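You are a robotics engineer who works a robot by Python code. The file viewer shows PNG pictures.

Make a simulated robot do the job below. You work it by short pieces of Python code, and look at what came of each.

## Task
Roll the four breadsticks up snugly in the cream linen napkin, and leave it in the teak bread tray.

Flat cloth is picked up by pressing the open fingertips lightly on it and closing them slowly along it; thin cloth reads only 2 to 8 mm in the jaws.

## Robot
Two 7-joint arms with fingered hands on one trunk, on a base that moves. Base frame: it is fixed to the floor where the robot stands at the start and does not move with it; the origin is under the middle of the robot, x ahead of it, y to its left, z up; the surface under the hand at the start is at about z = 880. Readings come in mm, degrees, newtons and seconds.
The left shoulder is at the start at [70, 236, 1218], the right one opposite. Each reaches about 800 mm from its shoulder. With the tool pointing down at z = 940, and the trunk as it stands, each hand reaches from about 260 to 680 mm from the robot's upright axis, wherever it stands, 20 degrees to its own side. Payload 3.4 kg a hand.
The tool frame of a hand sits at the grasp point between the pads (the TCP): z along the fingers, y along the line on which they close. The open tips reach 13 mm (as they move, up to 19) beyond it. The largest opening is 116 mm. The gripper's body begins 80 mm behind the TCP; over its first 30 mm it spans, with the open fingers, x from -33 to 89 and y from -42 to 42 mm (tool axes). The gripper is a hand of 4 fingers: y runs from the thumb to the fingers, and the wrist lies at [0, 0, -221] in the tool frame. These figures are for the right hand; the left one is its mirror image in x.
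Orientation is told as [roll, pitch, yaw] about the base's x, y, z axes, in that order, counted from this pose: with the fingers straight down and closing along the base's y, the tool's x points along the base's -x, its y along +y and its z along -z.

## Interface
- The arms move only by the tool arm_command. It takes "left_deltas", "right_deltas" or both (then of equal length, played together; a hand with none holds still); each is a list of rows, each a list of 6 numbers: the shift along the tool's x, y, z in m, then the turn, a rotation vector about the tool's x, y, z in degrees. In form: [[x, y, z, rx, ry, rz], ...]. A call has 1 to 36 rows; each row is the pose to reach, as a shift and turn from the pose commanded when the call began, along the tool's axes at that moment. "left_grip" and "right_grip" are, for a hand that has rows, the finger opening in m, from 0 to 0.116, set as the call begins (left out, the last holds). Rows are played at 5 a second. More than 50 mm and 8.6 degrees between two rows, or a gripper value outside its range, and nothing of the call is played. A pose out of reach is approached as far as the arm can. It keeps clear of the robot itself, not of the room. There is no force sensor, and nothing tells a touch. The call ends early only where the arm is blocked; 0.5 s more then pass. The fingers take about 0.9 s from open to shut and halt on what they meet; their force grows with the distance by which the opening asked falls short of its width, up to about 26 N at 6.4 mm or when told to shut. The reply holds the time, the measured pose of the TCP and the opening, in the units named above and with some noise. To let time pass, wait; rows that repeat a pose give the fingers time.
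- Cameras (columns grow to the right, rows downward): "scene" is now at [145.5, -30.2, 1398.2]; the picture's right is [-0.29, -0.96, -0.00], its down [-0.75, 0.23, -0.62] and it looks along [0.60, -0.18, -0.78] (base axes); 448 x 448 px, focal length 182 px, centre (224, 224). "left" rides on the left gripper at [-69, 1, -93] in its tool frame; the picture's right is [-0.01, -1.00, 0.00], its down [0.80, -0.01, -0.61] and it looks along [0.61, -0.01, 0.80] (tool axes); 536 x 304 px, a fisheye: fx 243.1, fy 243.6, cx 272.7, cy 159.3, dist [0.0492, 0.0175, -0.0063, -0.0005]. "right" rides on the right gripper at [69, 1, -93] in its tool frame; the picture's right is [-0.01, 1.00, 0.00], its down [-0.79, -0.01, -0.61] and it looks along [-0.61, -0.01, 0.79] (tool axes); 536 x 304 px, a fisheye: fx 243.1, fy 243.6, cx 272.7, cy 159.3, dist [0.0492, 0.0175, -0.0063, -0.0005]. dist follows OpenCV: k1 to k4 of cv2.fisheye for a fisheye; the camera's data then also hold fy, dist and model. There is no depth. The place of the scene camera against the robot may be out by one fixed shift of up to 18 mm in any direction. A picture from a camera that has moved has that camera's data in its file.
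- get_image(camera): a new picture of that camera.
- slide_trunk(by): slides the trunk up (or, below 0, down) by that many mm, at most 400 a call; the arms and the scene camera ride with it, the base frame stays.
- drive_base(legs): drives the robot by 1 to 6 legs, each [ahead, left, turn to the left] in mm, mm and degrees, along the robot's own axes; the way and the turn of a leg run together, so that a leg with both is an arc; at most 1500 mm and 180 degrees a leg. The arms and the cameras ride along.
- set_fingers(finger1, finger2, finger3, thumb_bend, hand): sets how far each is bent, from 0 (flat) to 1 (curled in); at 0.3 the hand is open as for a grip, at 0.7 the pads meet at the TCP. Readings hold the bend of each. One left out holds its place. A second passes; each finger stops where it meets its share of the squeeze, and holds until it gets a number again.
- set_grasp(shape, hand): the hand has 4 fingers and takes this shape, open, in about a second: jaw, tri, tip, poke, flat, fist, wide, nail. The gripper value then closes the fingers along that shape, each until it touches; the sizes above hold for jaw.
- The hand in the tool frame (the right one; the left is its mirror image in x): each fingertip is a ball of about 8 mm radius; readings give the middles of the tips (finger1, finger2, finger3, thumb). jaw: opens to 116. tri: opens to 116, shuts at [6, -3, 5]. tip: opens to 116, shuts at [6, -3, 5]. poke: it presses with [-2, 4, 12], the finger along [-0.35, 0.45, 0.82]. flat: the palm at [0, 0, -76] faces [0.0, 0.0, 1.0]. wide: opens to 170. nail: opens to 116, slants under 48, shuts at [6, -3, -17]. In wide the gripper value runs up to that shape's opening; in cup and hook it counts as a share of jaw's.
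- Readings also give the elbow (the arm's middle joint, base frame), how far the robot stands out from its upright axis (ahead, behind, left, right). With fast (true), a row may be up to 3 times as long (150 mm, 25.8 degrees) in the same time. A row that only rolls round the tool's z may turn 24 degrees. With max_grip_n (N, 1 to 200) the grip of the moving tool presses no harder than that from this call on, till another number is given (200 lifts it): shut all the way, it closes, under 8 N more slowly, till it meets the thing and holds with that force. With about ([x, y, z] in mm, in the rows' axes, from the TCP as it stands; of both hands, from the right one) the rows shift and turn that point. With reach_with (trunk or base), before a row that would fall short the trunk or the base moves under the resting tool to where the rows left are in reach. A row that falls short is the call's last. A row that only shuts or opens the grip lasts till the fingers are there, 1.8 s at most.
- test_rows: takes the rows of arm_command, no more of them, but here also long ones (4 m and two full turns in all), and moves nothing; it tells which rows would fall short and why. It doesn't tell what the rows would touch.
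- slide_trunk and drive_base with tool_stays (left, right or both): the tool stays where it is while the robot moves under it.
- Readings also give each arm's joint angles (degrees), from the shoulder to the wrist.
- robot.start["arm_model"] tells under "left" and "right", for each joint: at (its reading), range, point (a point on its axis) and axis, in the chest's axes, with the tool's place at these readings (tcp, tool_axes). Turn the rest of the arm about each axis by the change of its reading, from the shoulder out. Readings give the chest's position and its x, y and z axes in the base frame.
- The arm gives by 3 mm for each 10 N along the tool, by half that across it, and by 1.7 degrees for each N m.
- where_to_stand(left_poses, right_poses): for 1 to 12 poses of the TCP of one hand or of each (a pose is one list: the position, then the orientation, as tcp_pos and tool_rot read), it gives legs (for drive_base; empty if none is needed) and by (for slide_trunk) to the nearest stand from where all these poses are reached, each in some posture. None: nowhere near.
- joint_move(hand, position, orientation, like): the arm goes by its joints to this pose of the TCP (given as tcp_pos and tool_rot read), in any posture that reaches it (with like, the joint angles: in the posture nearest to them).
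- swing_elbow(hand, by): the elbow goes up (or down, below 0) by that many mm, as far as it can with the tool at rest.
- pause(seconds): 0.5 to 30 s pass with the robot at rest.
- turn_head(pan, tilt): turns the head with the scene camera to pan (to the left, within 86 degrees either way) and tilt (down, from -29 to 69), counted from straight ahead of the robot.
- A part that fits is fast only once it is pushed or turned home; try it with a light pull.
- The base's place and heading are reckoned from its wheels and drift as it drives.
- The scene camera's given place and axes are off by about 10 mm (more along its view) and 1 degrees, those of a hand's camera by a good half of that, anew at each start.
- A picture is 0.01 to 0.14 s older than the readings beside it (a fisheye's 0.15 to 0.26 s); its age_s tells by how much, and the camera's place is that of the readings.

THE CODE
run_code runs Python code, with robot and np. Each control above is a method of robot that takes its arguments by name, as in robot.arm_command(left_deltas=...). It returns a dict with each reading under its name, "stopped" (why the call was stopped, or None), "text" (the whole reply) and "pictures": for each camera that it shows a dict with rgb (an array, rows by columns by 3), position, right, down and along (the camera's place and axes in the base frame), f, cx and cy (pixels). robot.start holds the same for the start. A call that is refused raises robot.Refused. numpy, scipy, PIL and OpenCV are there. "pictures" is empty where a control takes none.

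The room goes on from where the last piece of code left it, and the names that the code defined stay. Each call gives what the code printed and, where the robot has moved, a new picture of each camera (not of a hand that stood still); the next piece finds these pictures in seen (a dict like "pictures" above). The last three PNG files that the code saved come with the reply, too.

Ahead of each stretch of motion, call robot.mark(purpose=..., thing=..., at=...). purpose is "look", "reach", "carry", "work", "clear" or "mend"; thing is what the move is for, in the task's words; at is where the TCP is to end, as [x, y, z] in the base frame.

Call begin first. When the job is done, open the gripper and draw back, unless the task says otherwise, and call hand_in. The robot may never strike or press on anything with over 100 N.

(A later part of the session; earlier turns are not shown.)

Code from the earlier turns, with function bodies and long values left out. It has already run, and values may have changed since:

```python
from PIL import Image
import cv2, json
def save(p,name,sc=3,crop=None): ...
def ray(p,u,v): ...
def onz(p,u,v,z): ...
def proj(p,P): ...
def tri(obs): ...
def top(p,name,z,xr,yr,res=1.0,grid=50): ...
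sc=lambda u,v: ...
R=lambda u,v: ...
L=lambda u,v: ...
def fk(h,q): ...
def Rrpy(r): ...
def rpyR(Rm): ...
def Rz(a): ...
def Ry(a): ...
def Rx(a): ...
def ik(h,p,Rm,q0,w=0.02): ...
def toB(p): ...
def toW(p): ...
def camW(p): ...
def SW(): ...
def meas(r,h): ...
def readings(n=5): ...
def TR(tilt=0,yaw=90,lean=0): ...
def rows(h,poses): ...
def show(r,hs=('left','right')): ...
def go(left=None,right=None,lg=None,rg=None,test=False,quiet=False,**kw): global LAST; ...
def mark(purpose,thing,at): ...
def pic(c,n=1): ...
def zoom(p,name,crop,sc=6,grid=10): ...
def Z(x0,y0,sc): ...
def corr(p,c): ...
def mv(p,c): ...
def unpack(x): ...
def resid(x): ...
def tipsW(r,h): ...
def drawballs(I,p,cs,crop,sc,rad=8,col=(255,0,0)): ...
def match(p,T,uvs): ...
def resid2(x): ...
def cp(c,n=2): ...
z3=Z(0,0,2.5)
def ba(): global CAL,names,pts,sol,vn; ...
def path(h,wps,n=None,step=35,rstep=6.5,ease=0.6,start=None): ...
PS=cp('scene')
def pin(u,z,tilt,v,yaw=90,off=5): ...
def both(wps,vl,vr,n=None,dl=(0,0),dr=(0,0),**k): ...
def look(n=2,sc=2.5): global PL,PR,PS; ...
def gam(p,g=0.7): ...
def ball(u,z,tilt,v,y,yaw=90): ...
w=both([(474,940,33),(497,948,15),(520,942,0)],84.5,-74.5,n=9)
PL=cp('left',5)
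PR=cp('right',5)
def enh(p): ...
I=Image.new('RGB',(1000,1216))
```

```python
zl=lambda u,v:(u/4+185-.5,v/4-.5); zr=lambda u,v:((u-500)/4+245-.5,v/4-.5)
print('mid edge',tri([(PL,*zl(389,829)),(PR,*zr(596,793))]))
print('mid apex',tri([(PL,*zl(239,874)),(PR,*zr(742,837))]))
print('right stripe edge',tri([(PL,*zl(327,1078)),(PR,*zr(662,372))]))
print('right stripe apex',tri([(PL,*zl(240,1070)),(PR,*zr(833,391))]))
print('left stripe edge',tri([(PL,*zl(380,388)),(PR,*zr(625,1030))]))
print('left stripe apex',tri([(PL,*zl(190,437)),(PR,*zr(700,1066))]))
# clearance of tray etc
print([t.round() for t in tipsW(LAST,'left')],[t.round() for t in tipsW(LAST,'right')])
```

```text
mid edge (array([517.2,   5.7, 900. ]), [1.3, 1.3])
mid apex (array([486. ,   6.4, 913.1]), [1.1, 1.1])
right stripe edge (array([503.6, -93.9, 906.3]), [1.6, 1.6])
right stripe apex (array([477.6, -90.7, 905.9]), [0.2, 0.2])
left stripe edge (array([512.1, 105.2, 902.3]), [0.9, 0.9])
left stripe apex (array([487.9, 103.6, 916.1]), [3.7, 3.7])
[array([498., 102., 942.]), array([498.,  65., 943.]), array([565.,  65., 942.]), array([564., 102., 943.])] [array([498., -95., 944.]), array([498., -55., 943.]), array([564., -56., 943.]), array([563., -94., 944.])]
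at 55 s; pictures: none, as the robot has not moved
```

```python
def farb(wps,n=None,vl=80,vr=-62,dl=(-0.5,-0.8),dr=(1.0,-1.0),y=-44.5,**k):
    a=path('left',[ball(u+dl[0],z+dl[1],t,vl,y) for u,z,t in wps],n=n,**k)
    b=path('right',[ball(u+dr[0],z+dr[1],t,vr,y) for u,z,t in wps],n=len(a),**k)
    return dict(left=a,right=b)
w=farb([(540,915,-12),(531,894,-15),(524,891.5,-15),(514,891.5,-15),(513,902,-14)],n=14,ease=0.3)
for p_,Q in w['left']: print((p_+Q@[0,-44.5,5]).round(1)[[0,2]],(p_+Q@[0,21,5]).round(1)[[0,2]])
t=go(**w,test=True)
```

```text
[562.5 941. ] [497.  942.2]
[560.3 939.5] [494.9 942. ]
[557.8 937.3] [492.4 941.3]
[554.7 934.2] [489.5 939.9]
[551.2 930.1] [486.1 937.8]
[547.2 925. ] [482.4 934.7]
[542.8 919. ] [478.4 931. ]
[538.3 911.8] [474.3 925.9]
[534.8 901.3] [471.2 916.9]
[529.9 892.8] [466.6 909.7]
[522.2 890.7] [458.9 907.7]
[515.1 890.7] [451.8 907.7]
[512.6 895.2] [449.2 911.5]
[512.5 901.2] [448.9 917. ]
every row is in reach
left fingertips at the last pose, as now bent (base frame): [[659.0, -40.0, 917.0], [644.0, -74.0, 918.0], [703.0, -100.0, 901.0], [718.0, -65.0, 901.0]]
right fingertips at the last pose, as now bent (base frame): [[589.0, -205.0, 918.0], [605.0, -171.0, 918.0], [662.0, -196.0, 902.0], [647.0, -231.0, 903.0]]
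at 55 s; pictures: scene
```

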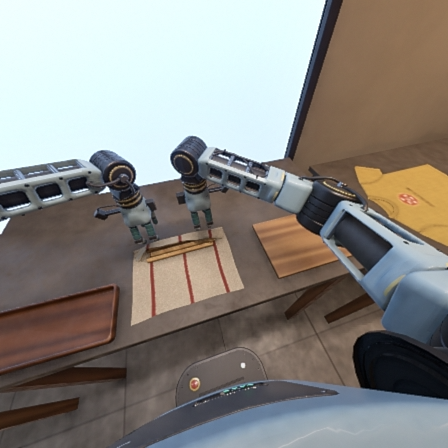

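```python
mark("mend","cream linen napkin",(470,-62,918))
w['left'].append(w['left'][-1]); w['right'].append(w['right'][-1])
r=go(**w)
def tips(r=None):
    r=r or LAST
    for h in('left','right'): print(h,[t.round(1).tolist() for t in tipsW(r,h)])
tips()
look()
```

```text
left W [471.6  80.9 916.1] err [ 1.   0.9 -0.7] rot err [-0.1 -0.1  0.3] gap 50.5 q [91.9, 21.5, -107.8, 79.3, -73.2, 81.1, 54.8]
right W [472.5 -60.9 917.3] err [0.5 1.1 0.7] rot err [ 0.1 -0.  -0.3] gap 50.8 q [64.9, 16.5, -68.5, 75.7, 74.6, -104.4, -125.0]
stopped None clock 58.7 chest z 1217.6
left [[449.3, 99.7, 915.9], [450.0, 62.5, 917.0], [514.6, 62.1, 900.2], [514.4, 100.0, 901.0]]
right [[450.7, -80.6, 918.9], [451.0, -41.3, 917.9], [514.3, -42.1, 901.6], [514.1, -79.7, 902.3]]
at 59 s; pictures: scene, right, left, a.png, b.png, c.png
```

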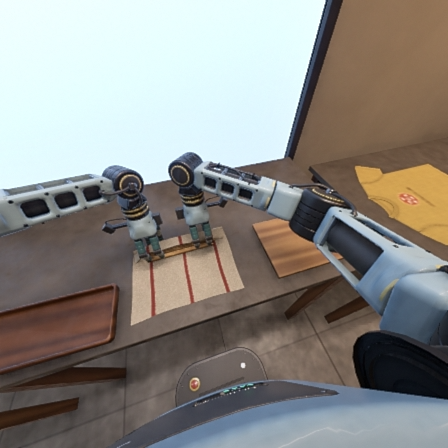

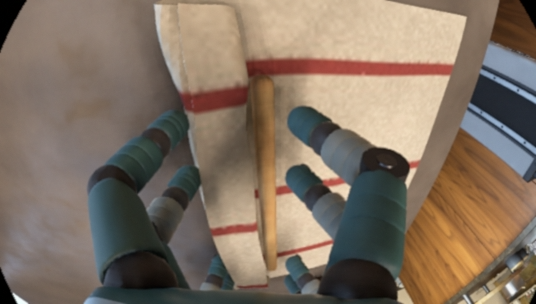

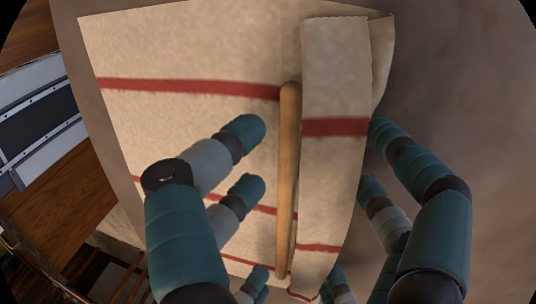

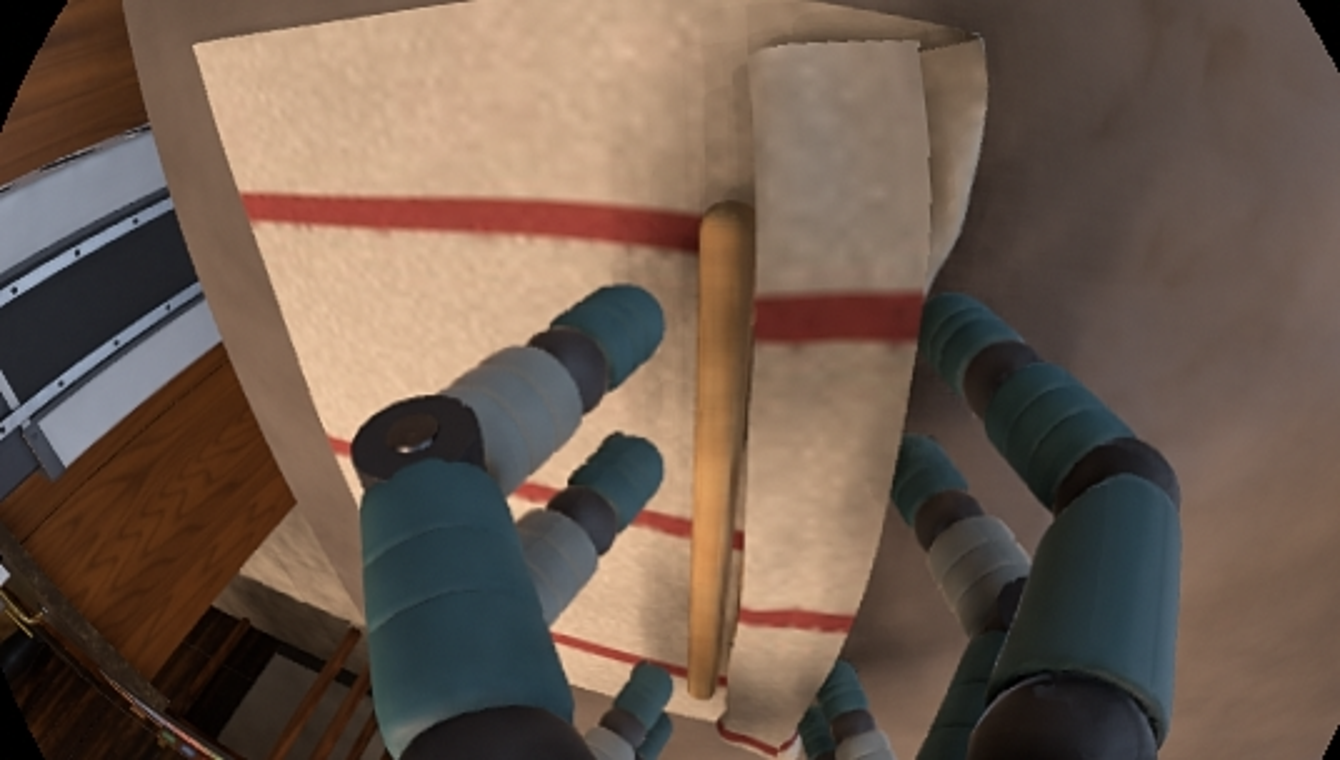

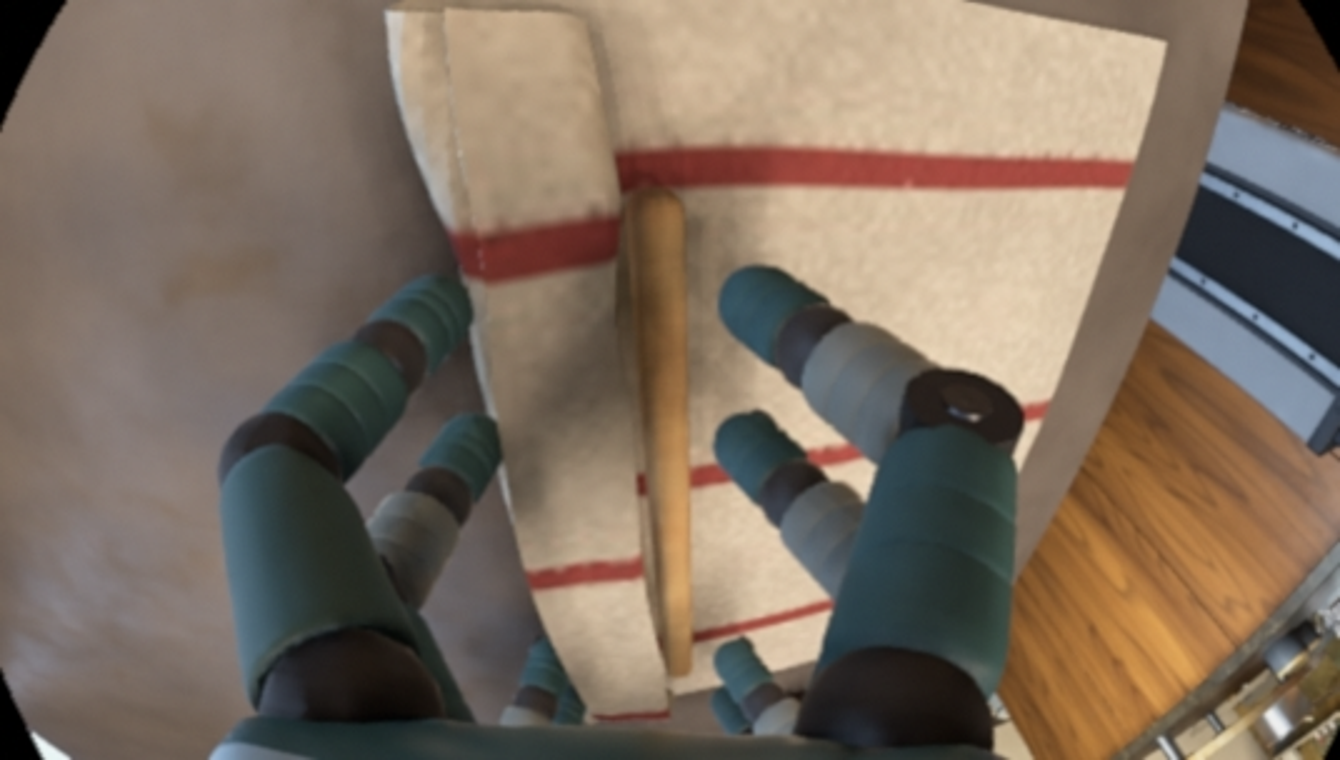

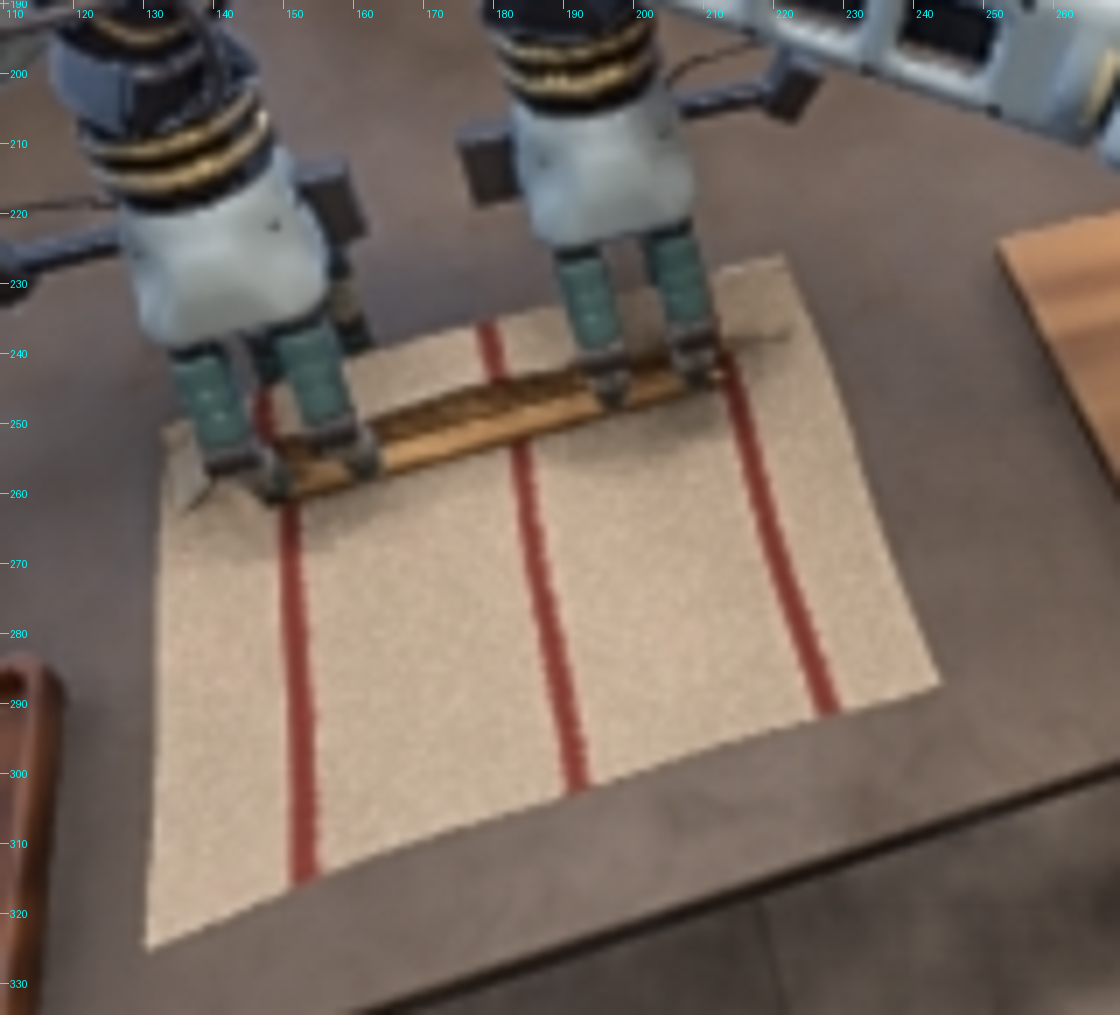

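```python
print('left edge',tri([(PL,*z3(922,315)),(PR,*z3(594,717))]))
print('left apex',tri([(PL,*z3(756,320)),(PR,*z3(668,714))]))
print('mid edge',tri([(PL,*z3(851,624)),(PR,*z3(529,580))]))
print('mid apex',tri([(PL,*z3(740,615)),(PR,*z3(643,567))]))
print('right edge',tri([(PL,*z3(777,750)),(PR,*z3(480,260))]))
print('right apex',tri([(PL,*z3(720,732)),(PR,*z3(619,238))]))
I=Image.new('RGB',(1200,1100)); I.paste(zoom(enh(PL),None,(290,60,410,280),5),(0,0)); I.paste(zoom(enh(PR),None,(140,60,260,280),5),(600,0)); I.save('a.png')
```

```text
left edge (array([503.1, 105.8, 907.8]), [0.4, 0.4])
left apex (array([472.9, 103.1, 914.2]), [0.1, 0.1])
mid edge (array([509.1,   5.6, 907.3]), [0.2, 0.2])
mid apex (array([476.2,   4.9, 910.4]), [0.5, 0.5])
right edge (array([500.6, -92.9, 909.5]), [0.1, 0.1])
right apex (array([474.9, -92.2, 906.6]), [0.9, 0.9])
at 59 s; pictures: a.png
```

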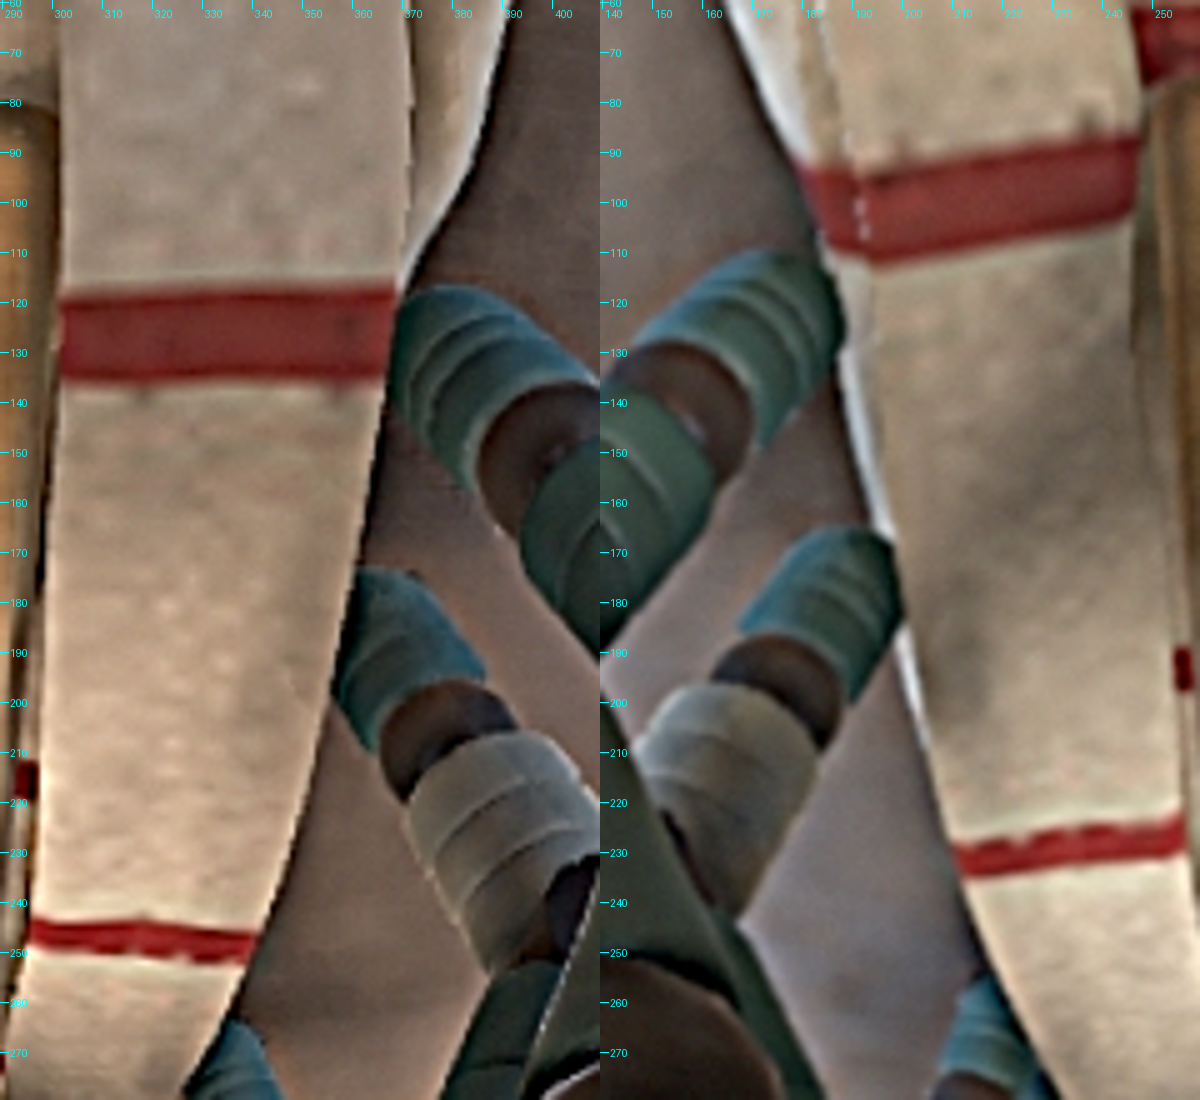

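```python
w=farb([(509,904.3,-13),(497.5,904.3,-11)],n=5,ease=0.3,dl=(-1.5,-0.3),dr=(0.5,-1.0))
w['left'].append(w['left'][-1]); w['right'].append(w['right'][-1])
r=go(**w); tips(); look()
```

```text
left W [452.9  80.7 916.6] err [-0.3  0.7 -0.8] rot err [-0.1 -0.   0.2] gap 50.5 q [94.2, 24.4, -110.0, 88.1, -75.4, 77.0, 60.1]
right W [455.5 -61.2 917.9] err [0.2 0.8 1.2] rot err [-0.1  0.1 -0.2] gap 50.7 q [63.1, 19.7, -68.8, 84.3, 73.1, -103.7, -120.4]
stopped None clock 60.1 chest z 1218.6
left [[430.7, 99.5, 915.3], [431.3, 62.3, 916.4], [496.7, 61.8, 902.8], [496.5, 99.7, 903.7]]
right [[433.7, -81.0, 918.4], [433.9, -41.7, 917.3], [498.0, -42.4, 904.2], [497.8, -80.0, 905.1]]
at 60 s; pictures: scene, right, left, a.png, b.png, c.png
```

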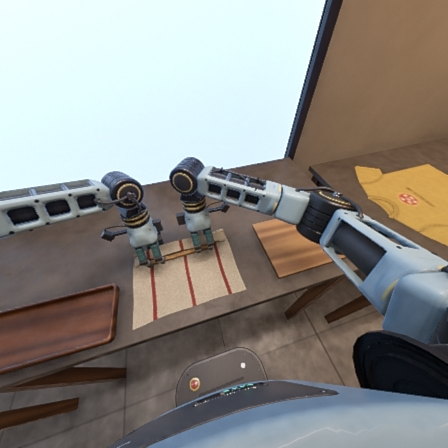

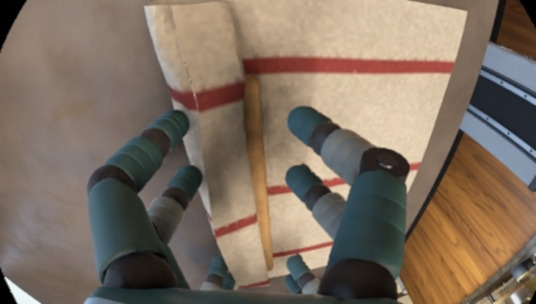

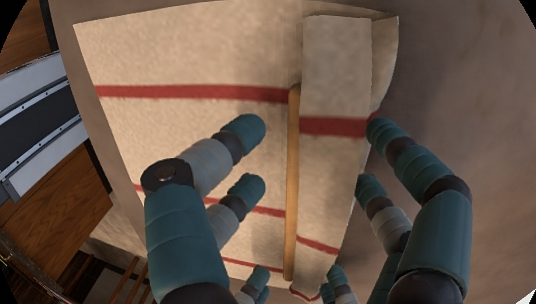

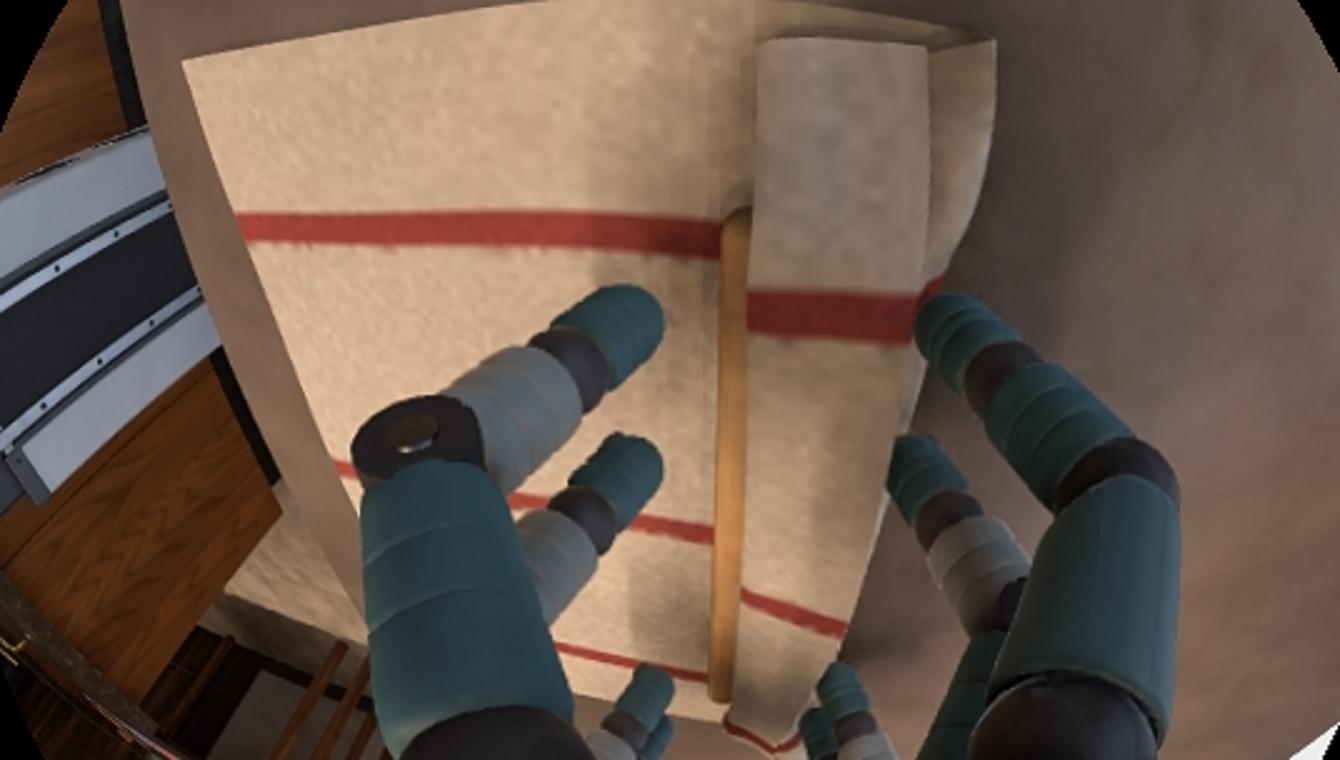

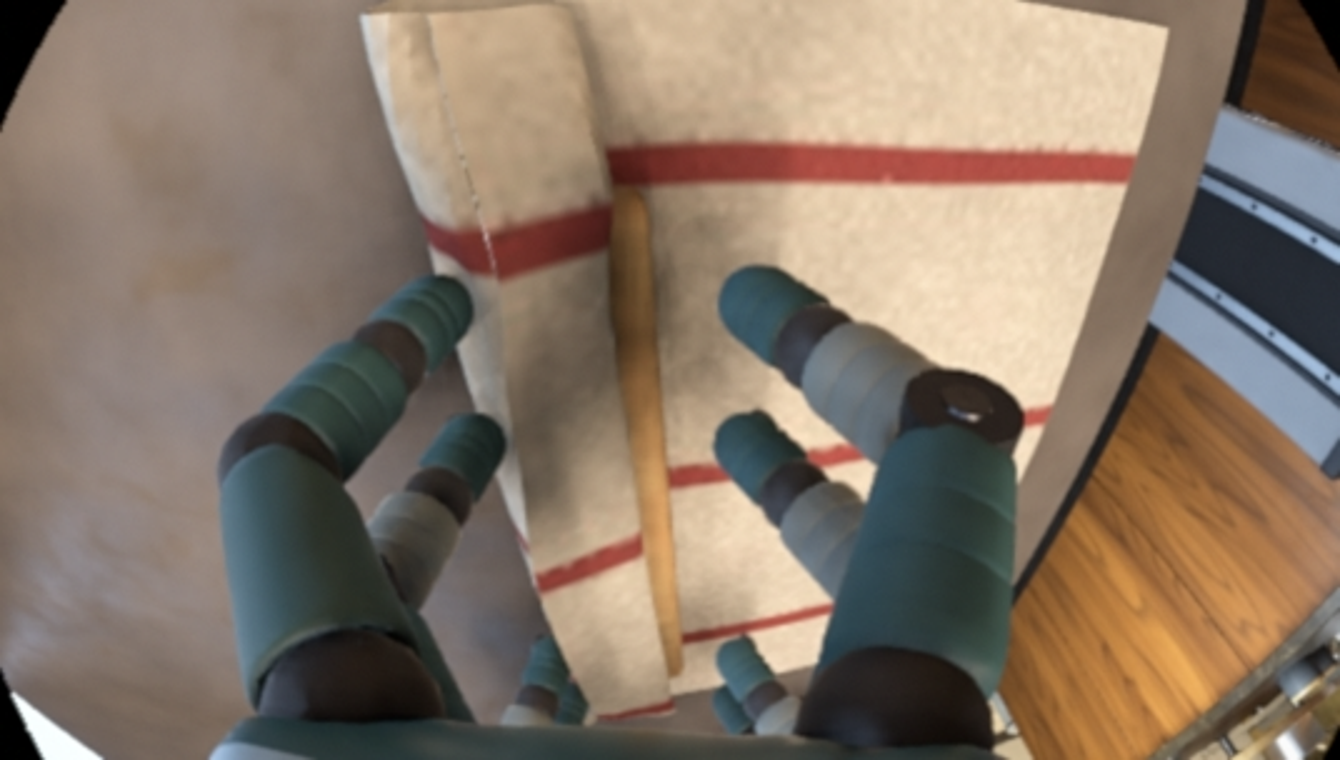

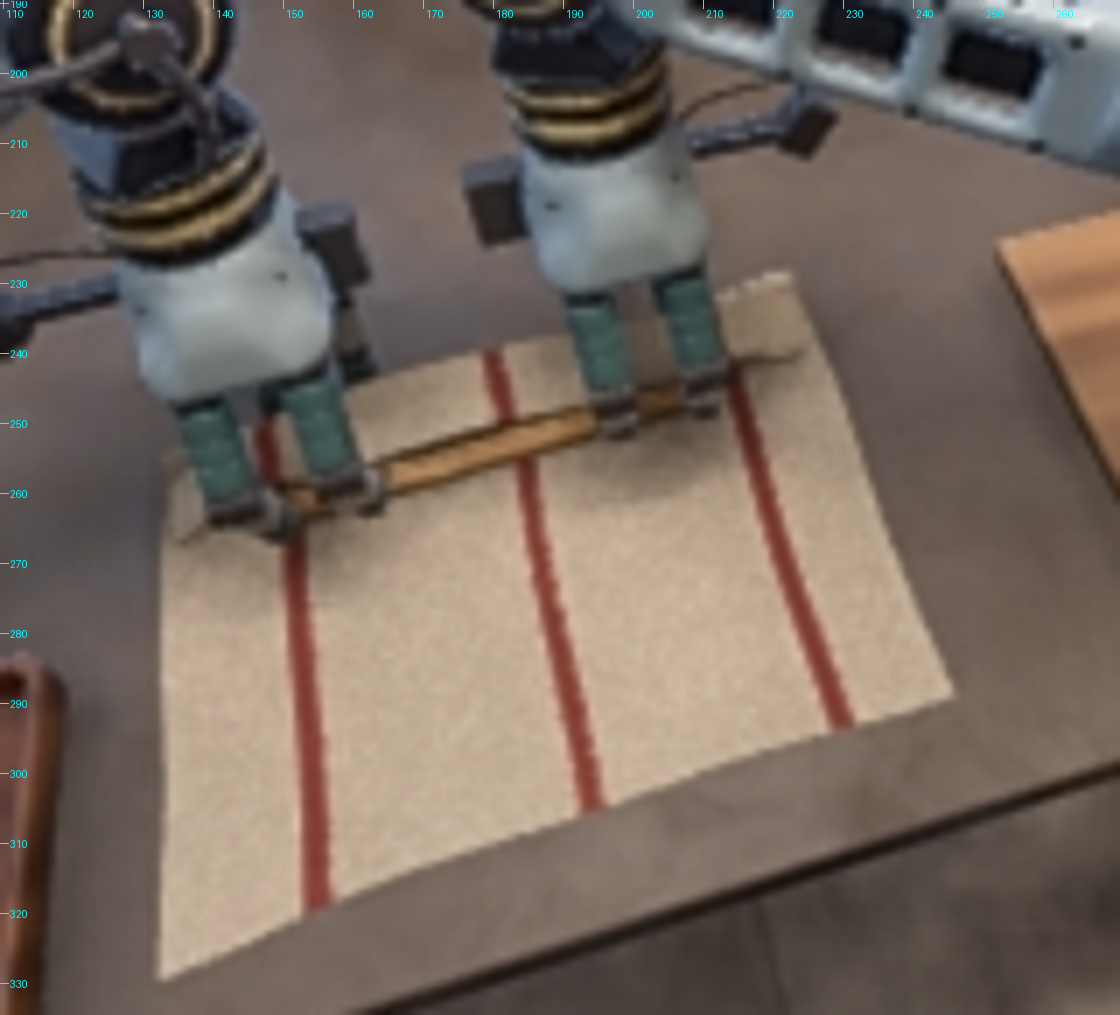

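```python
print('left edge',tri([(PL,*z3(917,318)),(PR,*z3(598,718))]))
print('left apex',tri([(PL,*z3(749,312)),(PR,*z3(674,707))]))
print('mid edge',tri([(PL,*z3(845,631)),(PR,*z3(538,583))]))
print('mid apex',tri([(PL,*z3(742,596)),(PR,*z3(642,544))]))
print('right edge',tri([(PL,*z3(772,750)),(PR,*z3(492,256))]))
print('right apex',tri([(PL,*z3(726,724)),(PR,*z3(611,228))]))
top(enh(PL),'a.png',888,(420,520),(-150,180),0.25,grid=10)
top(enh(PR),'b.png',888,(420,520),(-150,180),0.25,grid=10)
I=Image.new('RGB',(1200,1100)); I.paste(zoom(enh(PL),None,(290,60,410,280),5),(0,0)); I.paste(zoom(enh(PR),None,(140,60,260,280),5),(600,0)); I.save('c.png')
```

```text
left edge (array([483.9, 103.3, 908.9]), [0.6, 0.6])
left apex (array([452.3, 101.3, 910.5]), [0.6, 0.6])
mid edge (array([488.9,   2.3, 910.7]), [0.5, 0.5])
mid apex (array([457.5,   1.8, 902.4]), [0.6, 0.6])
right edge (array([480.3, -95.4, 910.7]), [1.4, 1.4])
right apex (array([458.4, -94.7, 902. ]), [0.1, 0.1])
at 60 s; pictures: a.png, b.png, c.png
```

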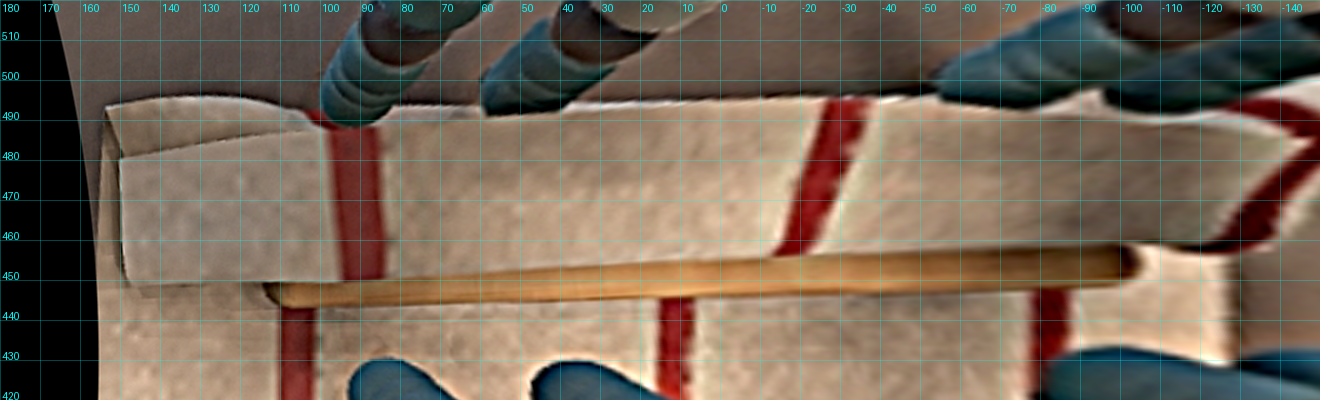

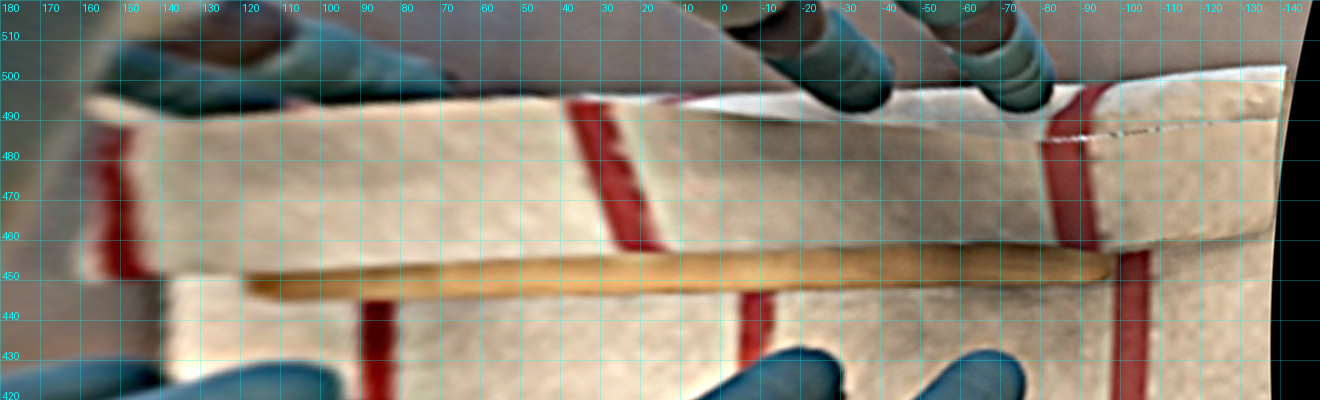

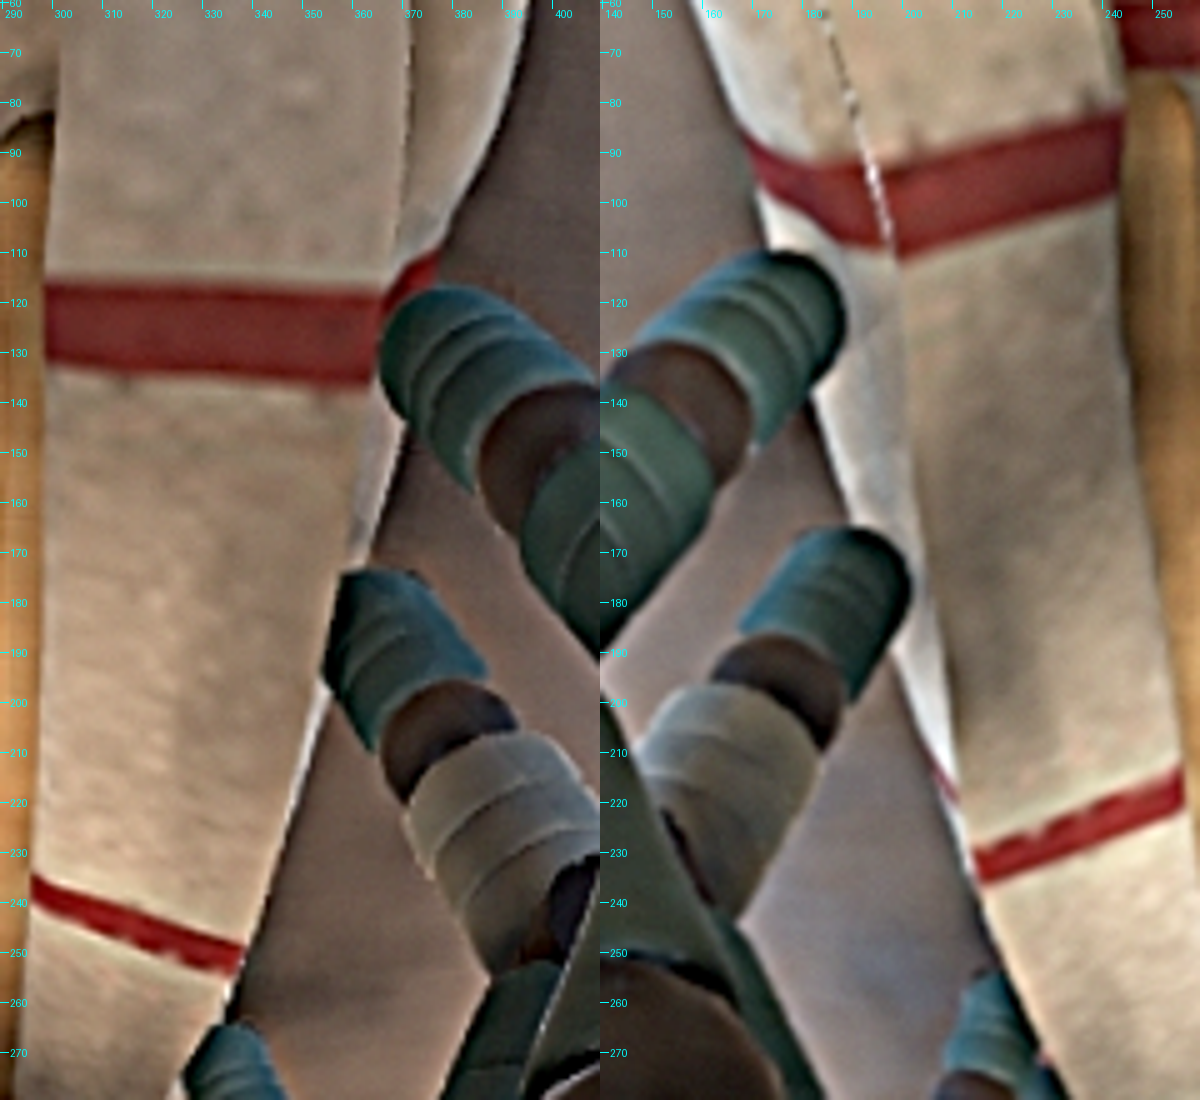

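```python
def farb2(wps,n=None,dl=(-0.6,0.8),dr=(1.2,-1.3),y=-44.5,**k):
    a=path('left',[ball(u+dl[0],z+dl[1],t,vl,y) for u,z,t,vl,vr in wps],n=n,**k)
    b=path('right',[ball(u+dr[0],z+dr[1],t,vr,y) for u,z,t,vl,vr in wps],n=len(a),**k)
    return dict(left=a,right=b)
w=farb2([(499.5,905,-11,76,-55),(497.3,905,-11,72,-49),(495.2,909.6,-11,72,-49),(490.5,914.4,-10,72,-49),(484,916.6,-9,72,-49),(477,917,-8,72,-49)],n=10,ease=0.2)
w['left'].append(w['left'][-1]); w['right'].append(w['right'][-1])
r=go(**w); tips(); look()
```

```text
left W [431.8  71.  930. ] err [-1.3 -1.   1.1] rot err [-0.1  0.3  0.2] gap 50.5 q [97.1, 26.4, -109.9, 97.0, -77.8, 75.5, 67.2]
right W [434.2 -47.8 927.7] err [-0.6  1.2  0.9] rot err [-0.2  0.  -0.1] gap 50.7 q [65.5, 21.7, -72.5, 92.6, 74.8, -101.7, -113.3]
stopped None clock 62.9 chest z 1216.5
left [[409.6, 89.8, 927.6], [410.2, 52.6, 928.7], [476.1, 52.1, 918.3], [475.9, 90.0, 919.2]]
right [[412.5, -67.6, 927.1], [412.7, -28.3, 925.9], [477.4, -28.9, 916.3], [477.2, -66.5, 917.3]]
at 63 s; pictures: scene, right, left, a.png, b.png, c.png
```

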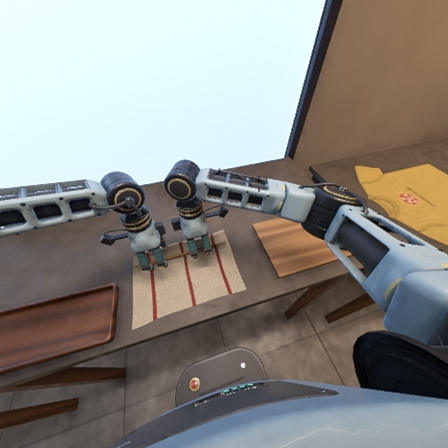

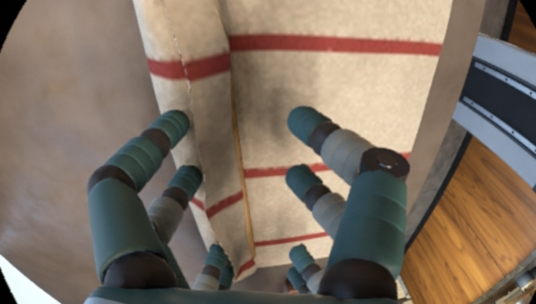

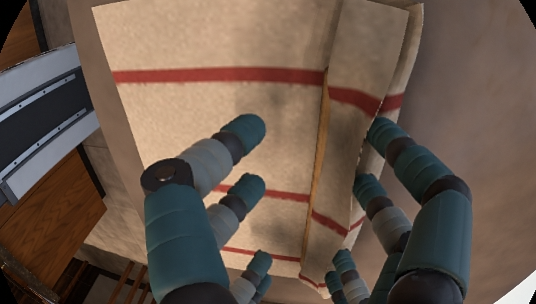

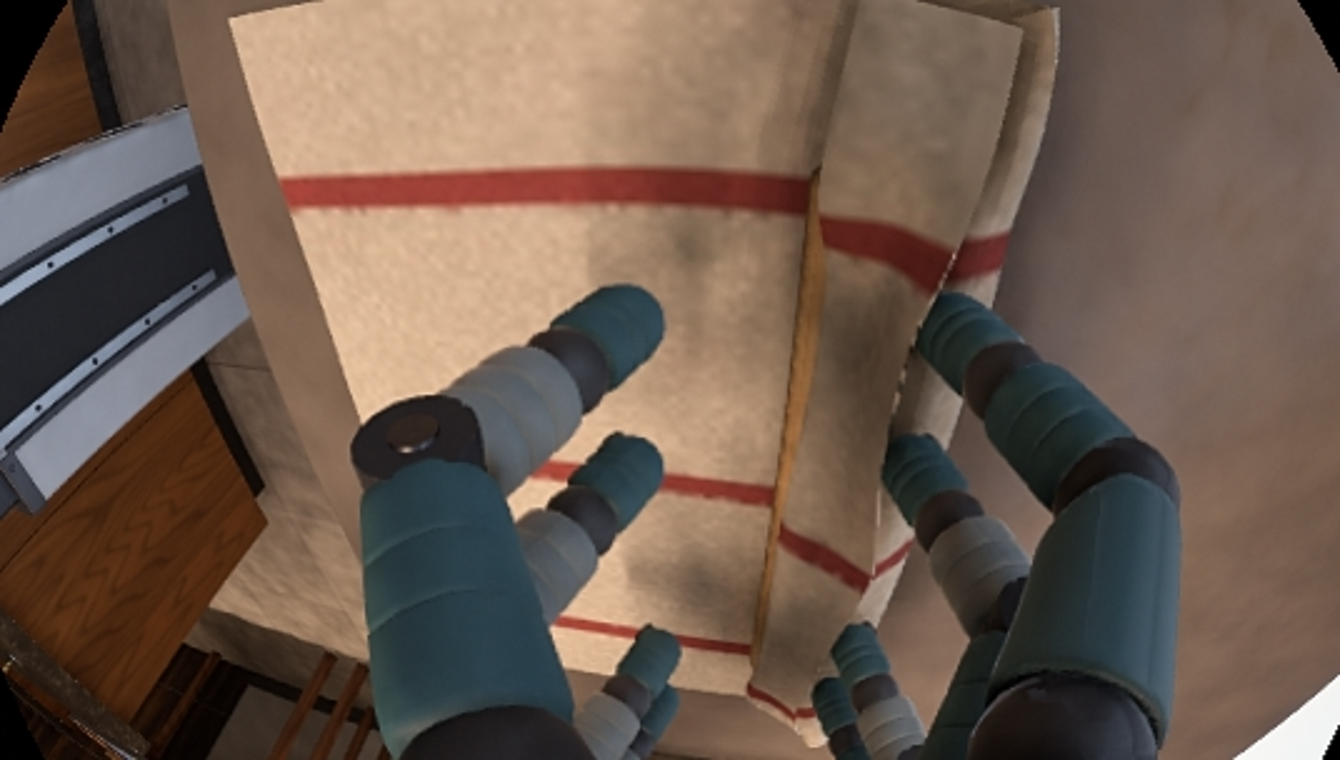

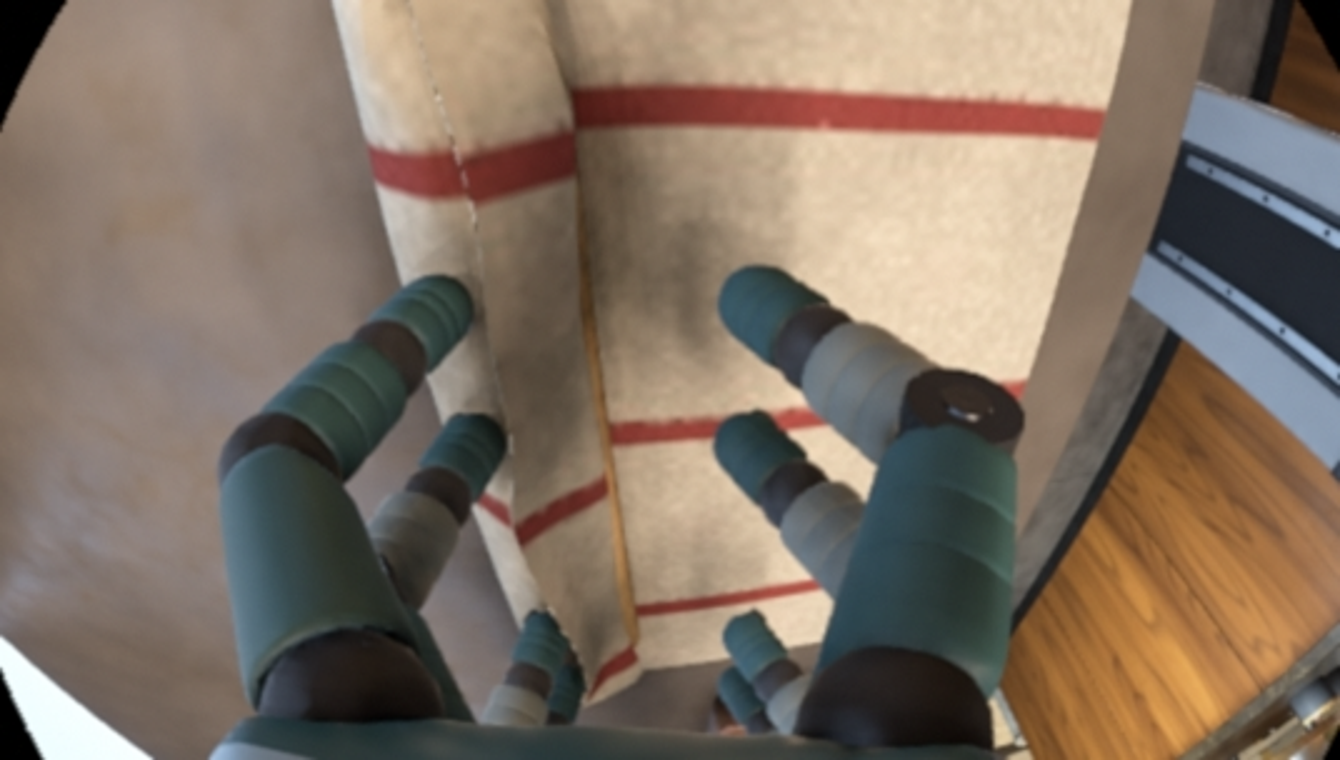

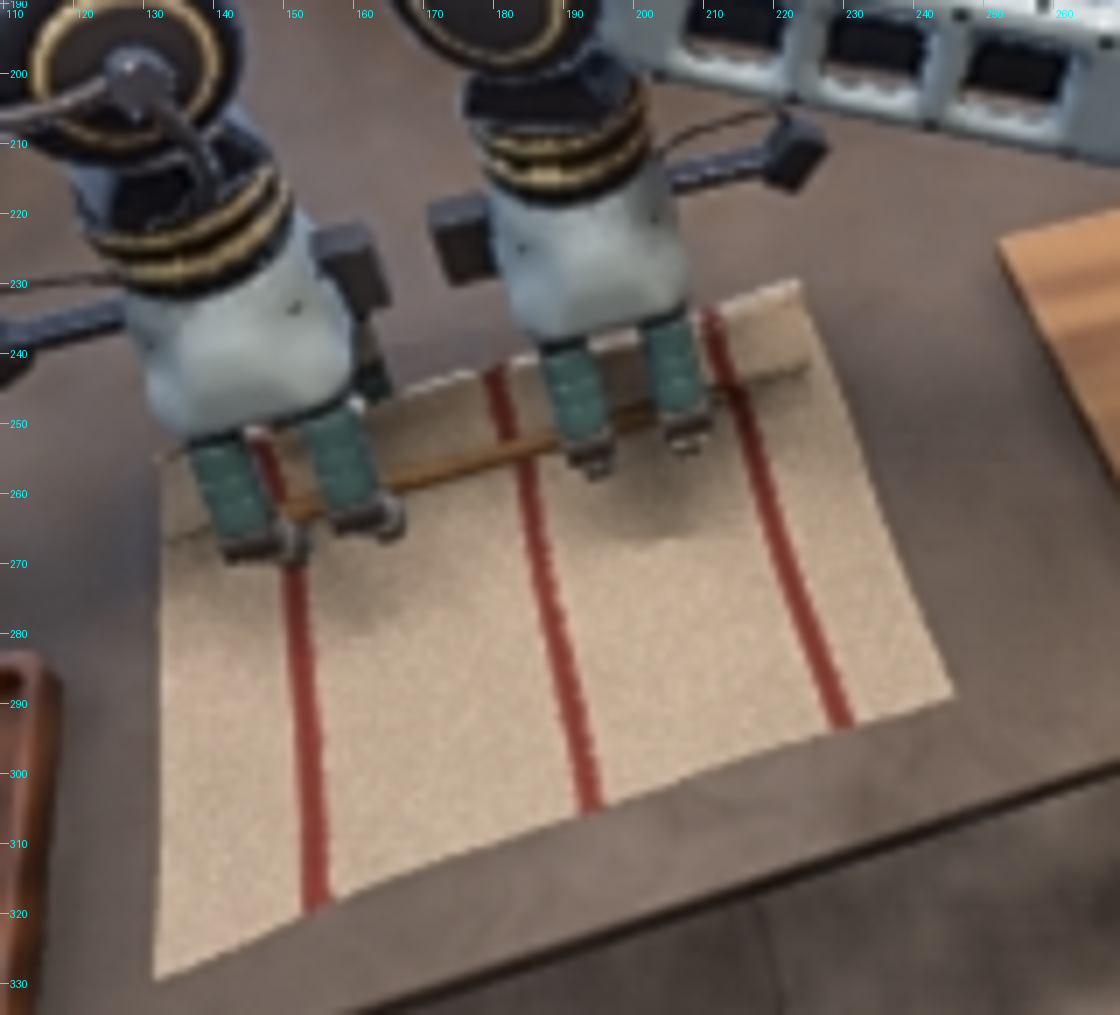

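```python
w=farb2([(460,915,-7,72,-49),(445,911,-6,72,-49),(433,903,-5,72,-49),(422,897,-5,72,-49)],n=10,ease=0.2,dl=(0,-0.5),dr=(1,-0.5))
w['left'].append(w['left'][-1]); w['right'].append(w['right'][-1])
r=go(**w); tips(); look()
```

```text
left W [379.1  70.8 910.7] err [ 1.  -1.2  5.3] rot err [-0.1 -1.3  0.1] gap 51.3 q [97.6, 29.8, -113.3, 112.4, -87.3, 69.9, 80.7]
right W [382.2 -49.3 911.9] err [ 3.1 -0.3  6.5] rot err [-0.  -1.4 -0.2] gap 52.7 q [60.9, 26.8, -75.2, 108.6, 69.1, -99.5, -103.1]
stopped None clock 65.8 chest z 1217.0
left [[357.2, 89.7, 906.6], [357.7, 52.5, 907.7], [425.6, 51.5, 903.9], [424.0, 89.8, 903.5]]
right [[360.5, -69.0, 909.6], [360.9, -29.7, 908.5], [428.8, -30.6, 905.2], [428.2, -68.3, 905.5]]
at 66 s; pictures: scene, right, left, a.png, b.png, c.png
```

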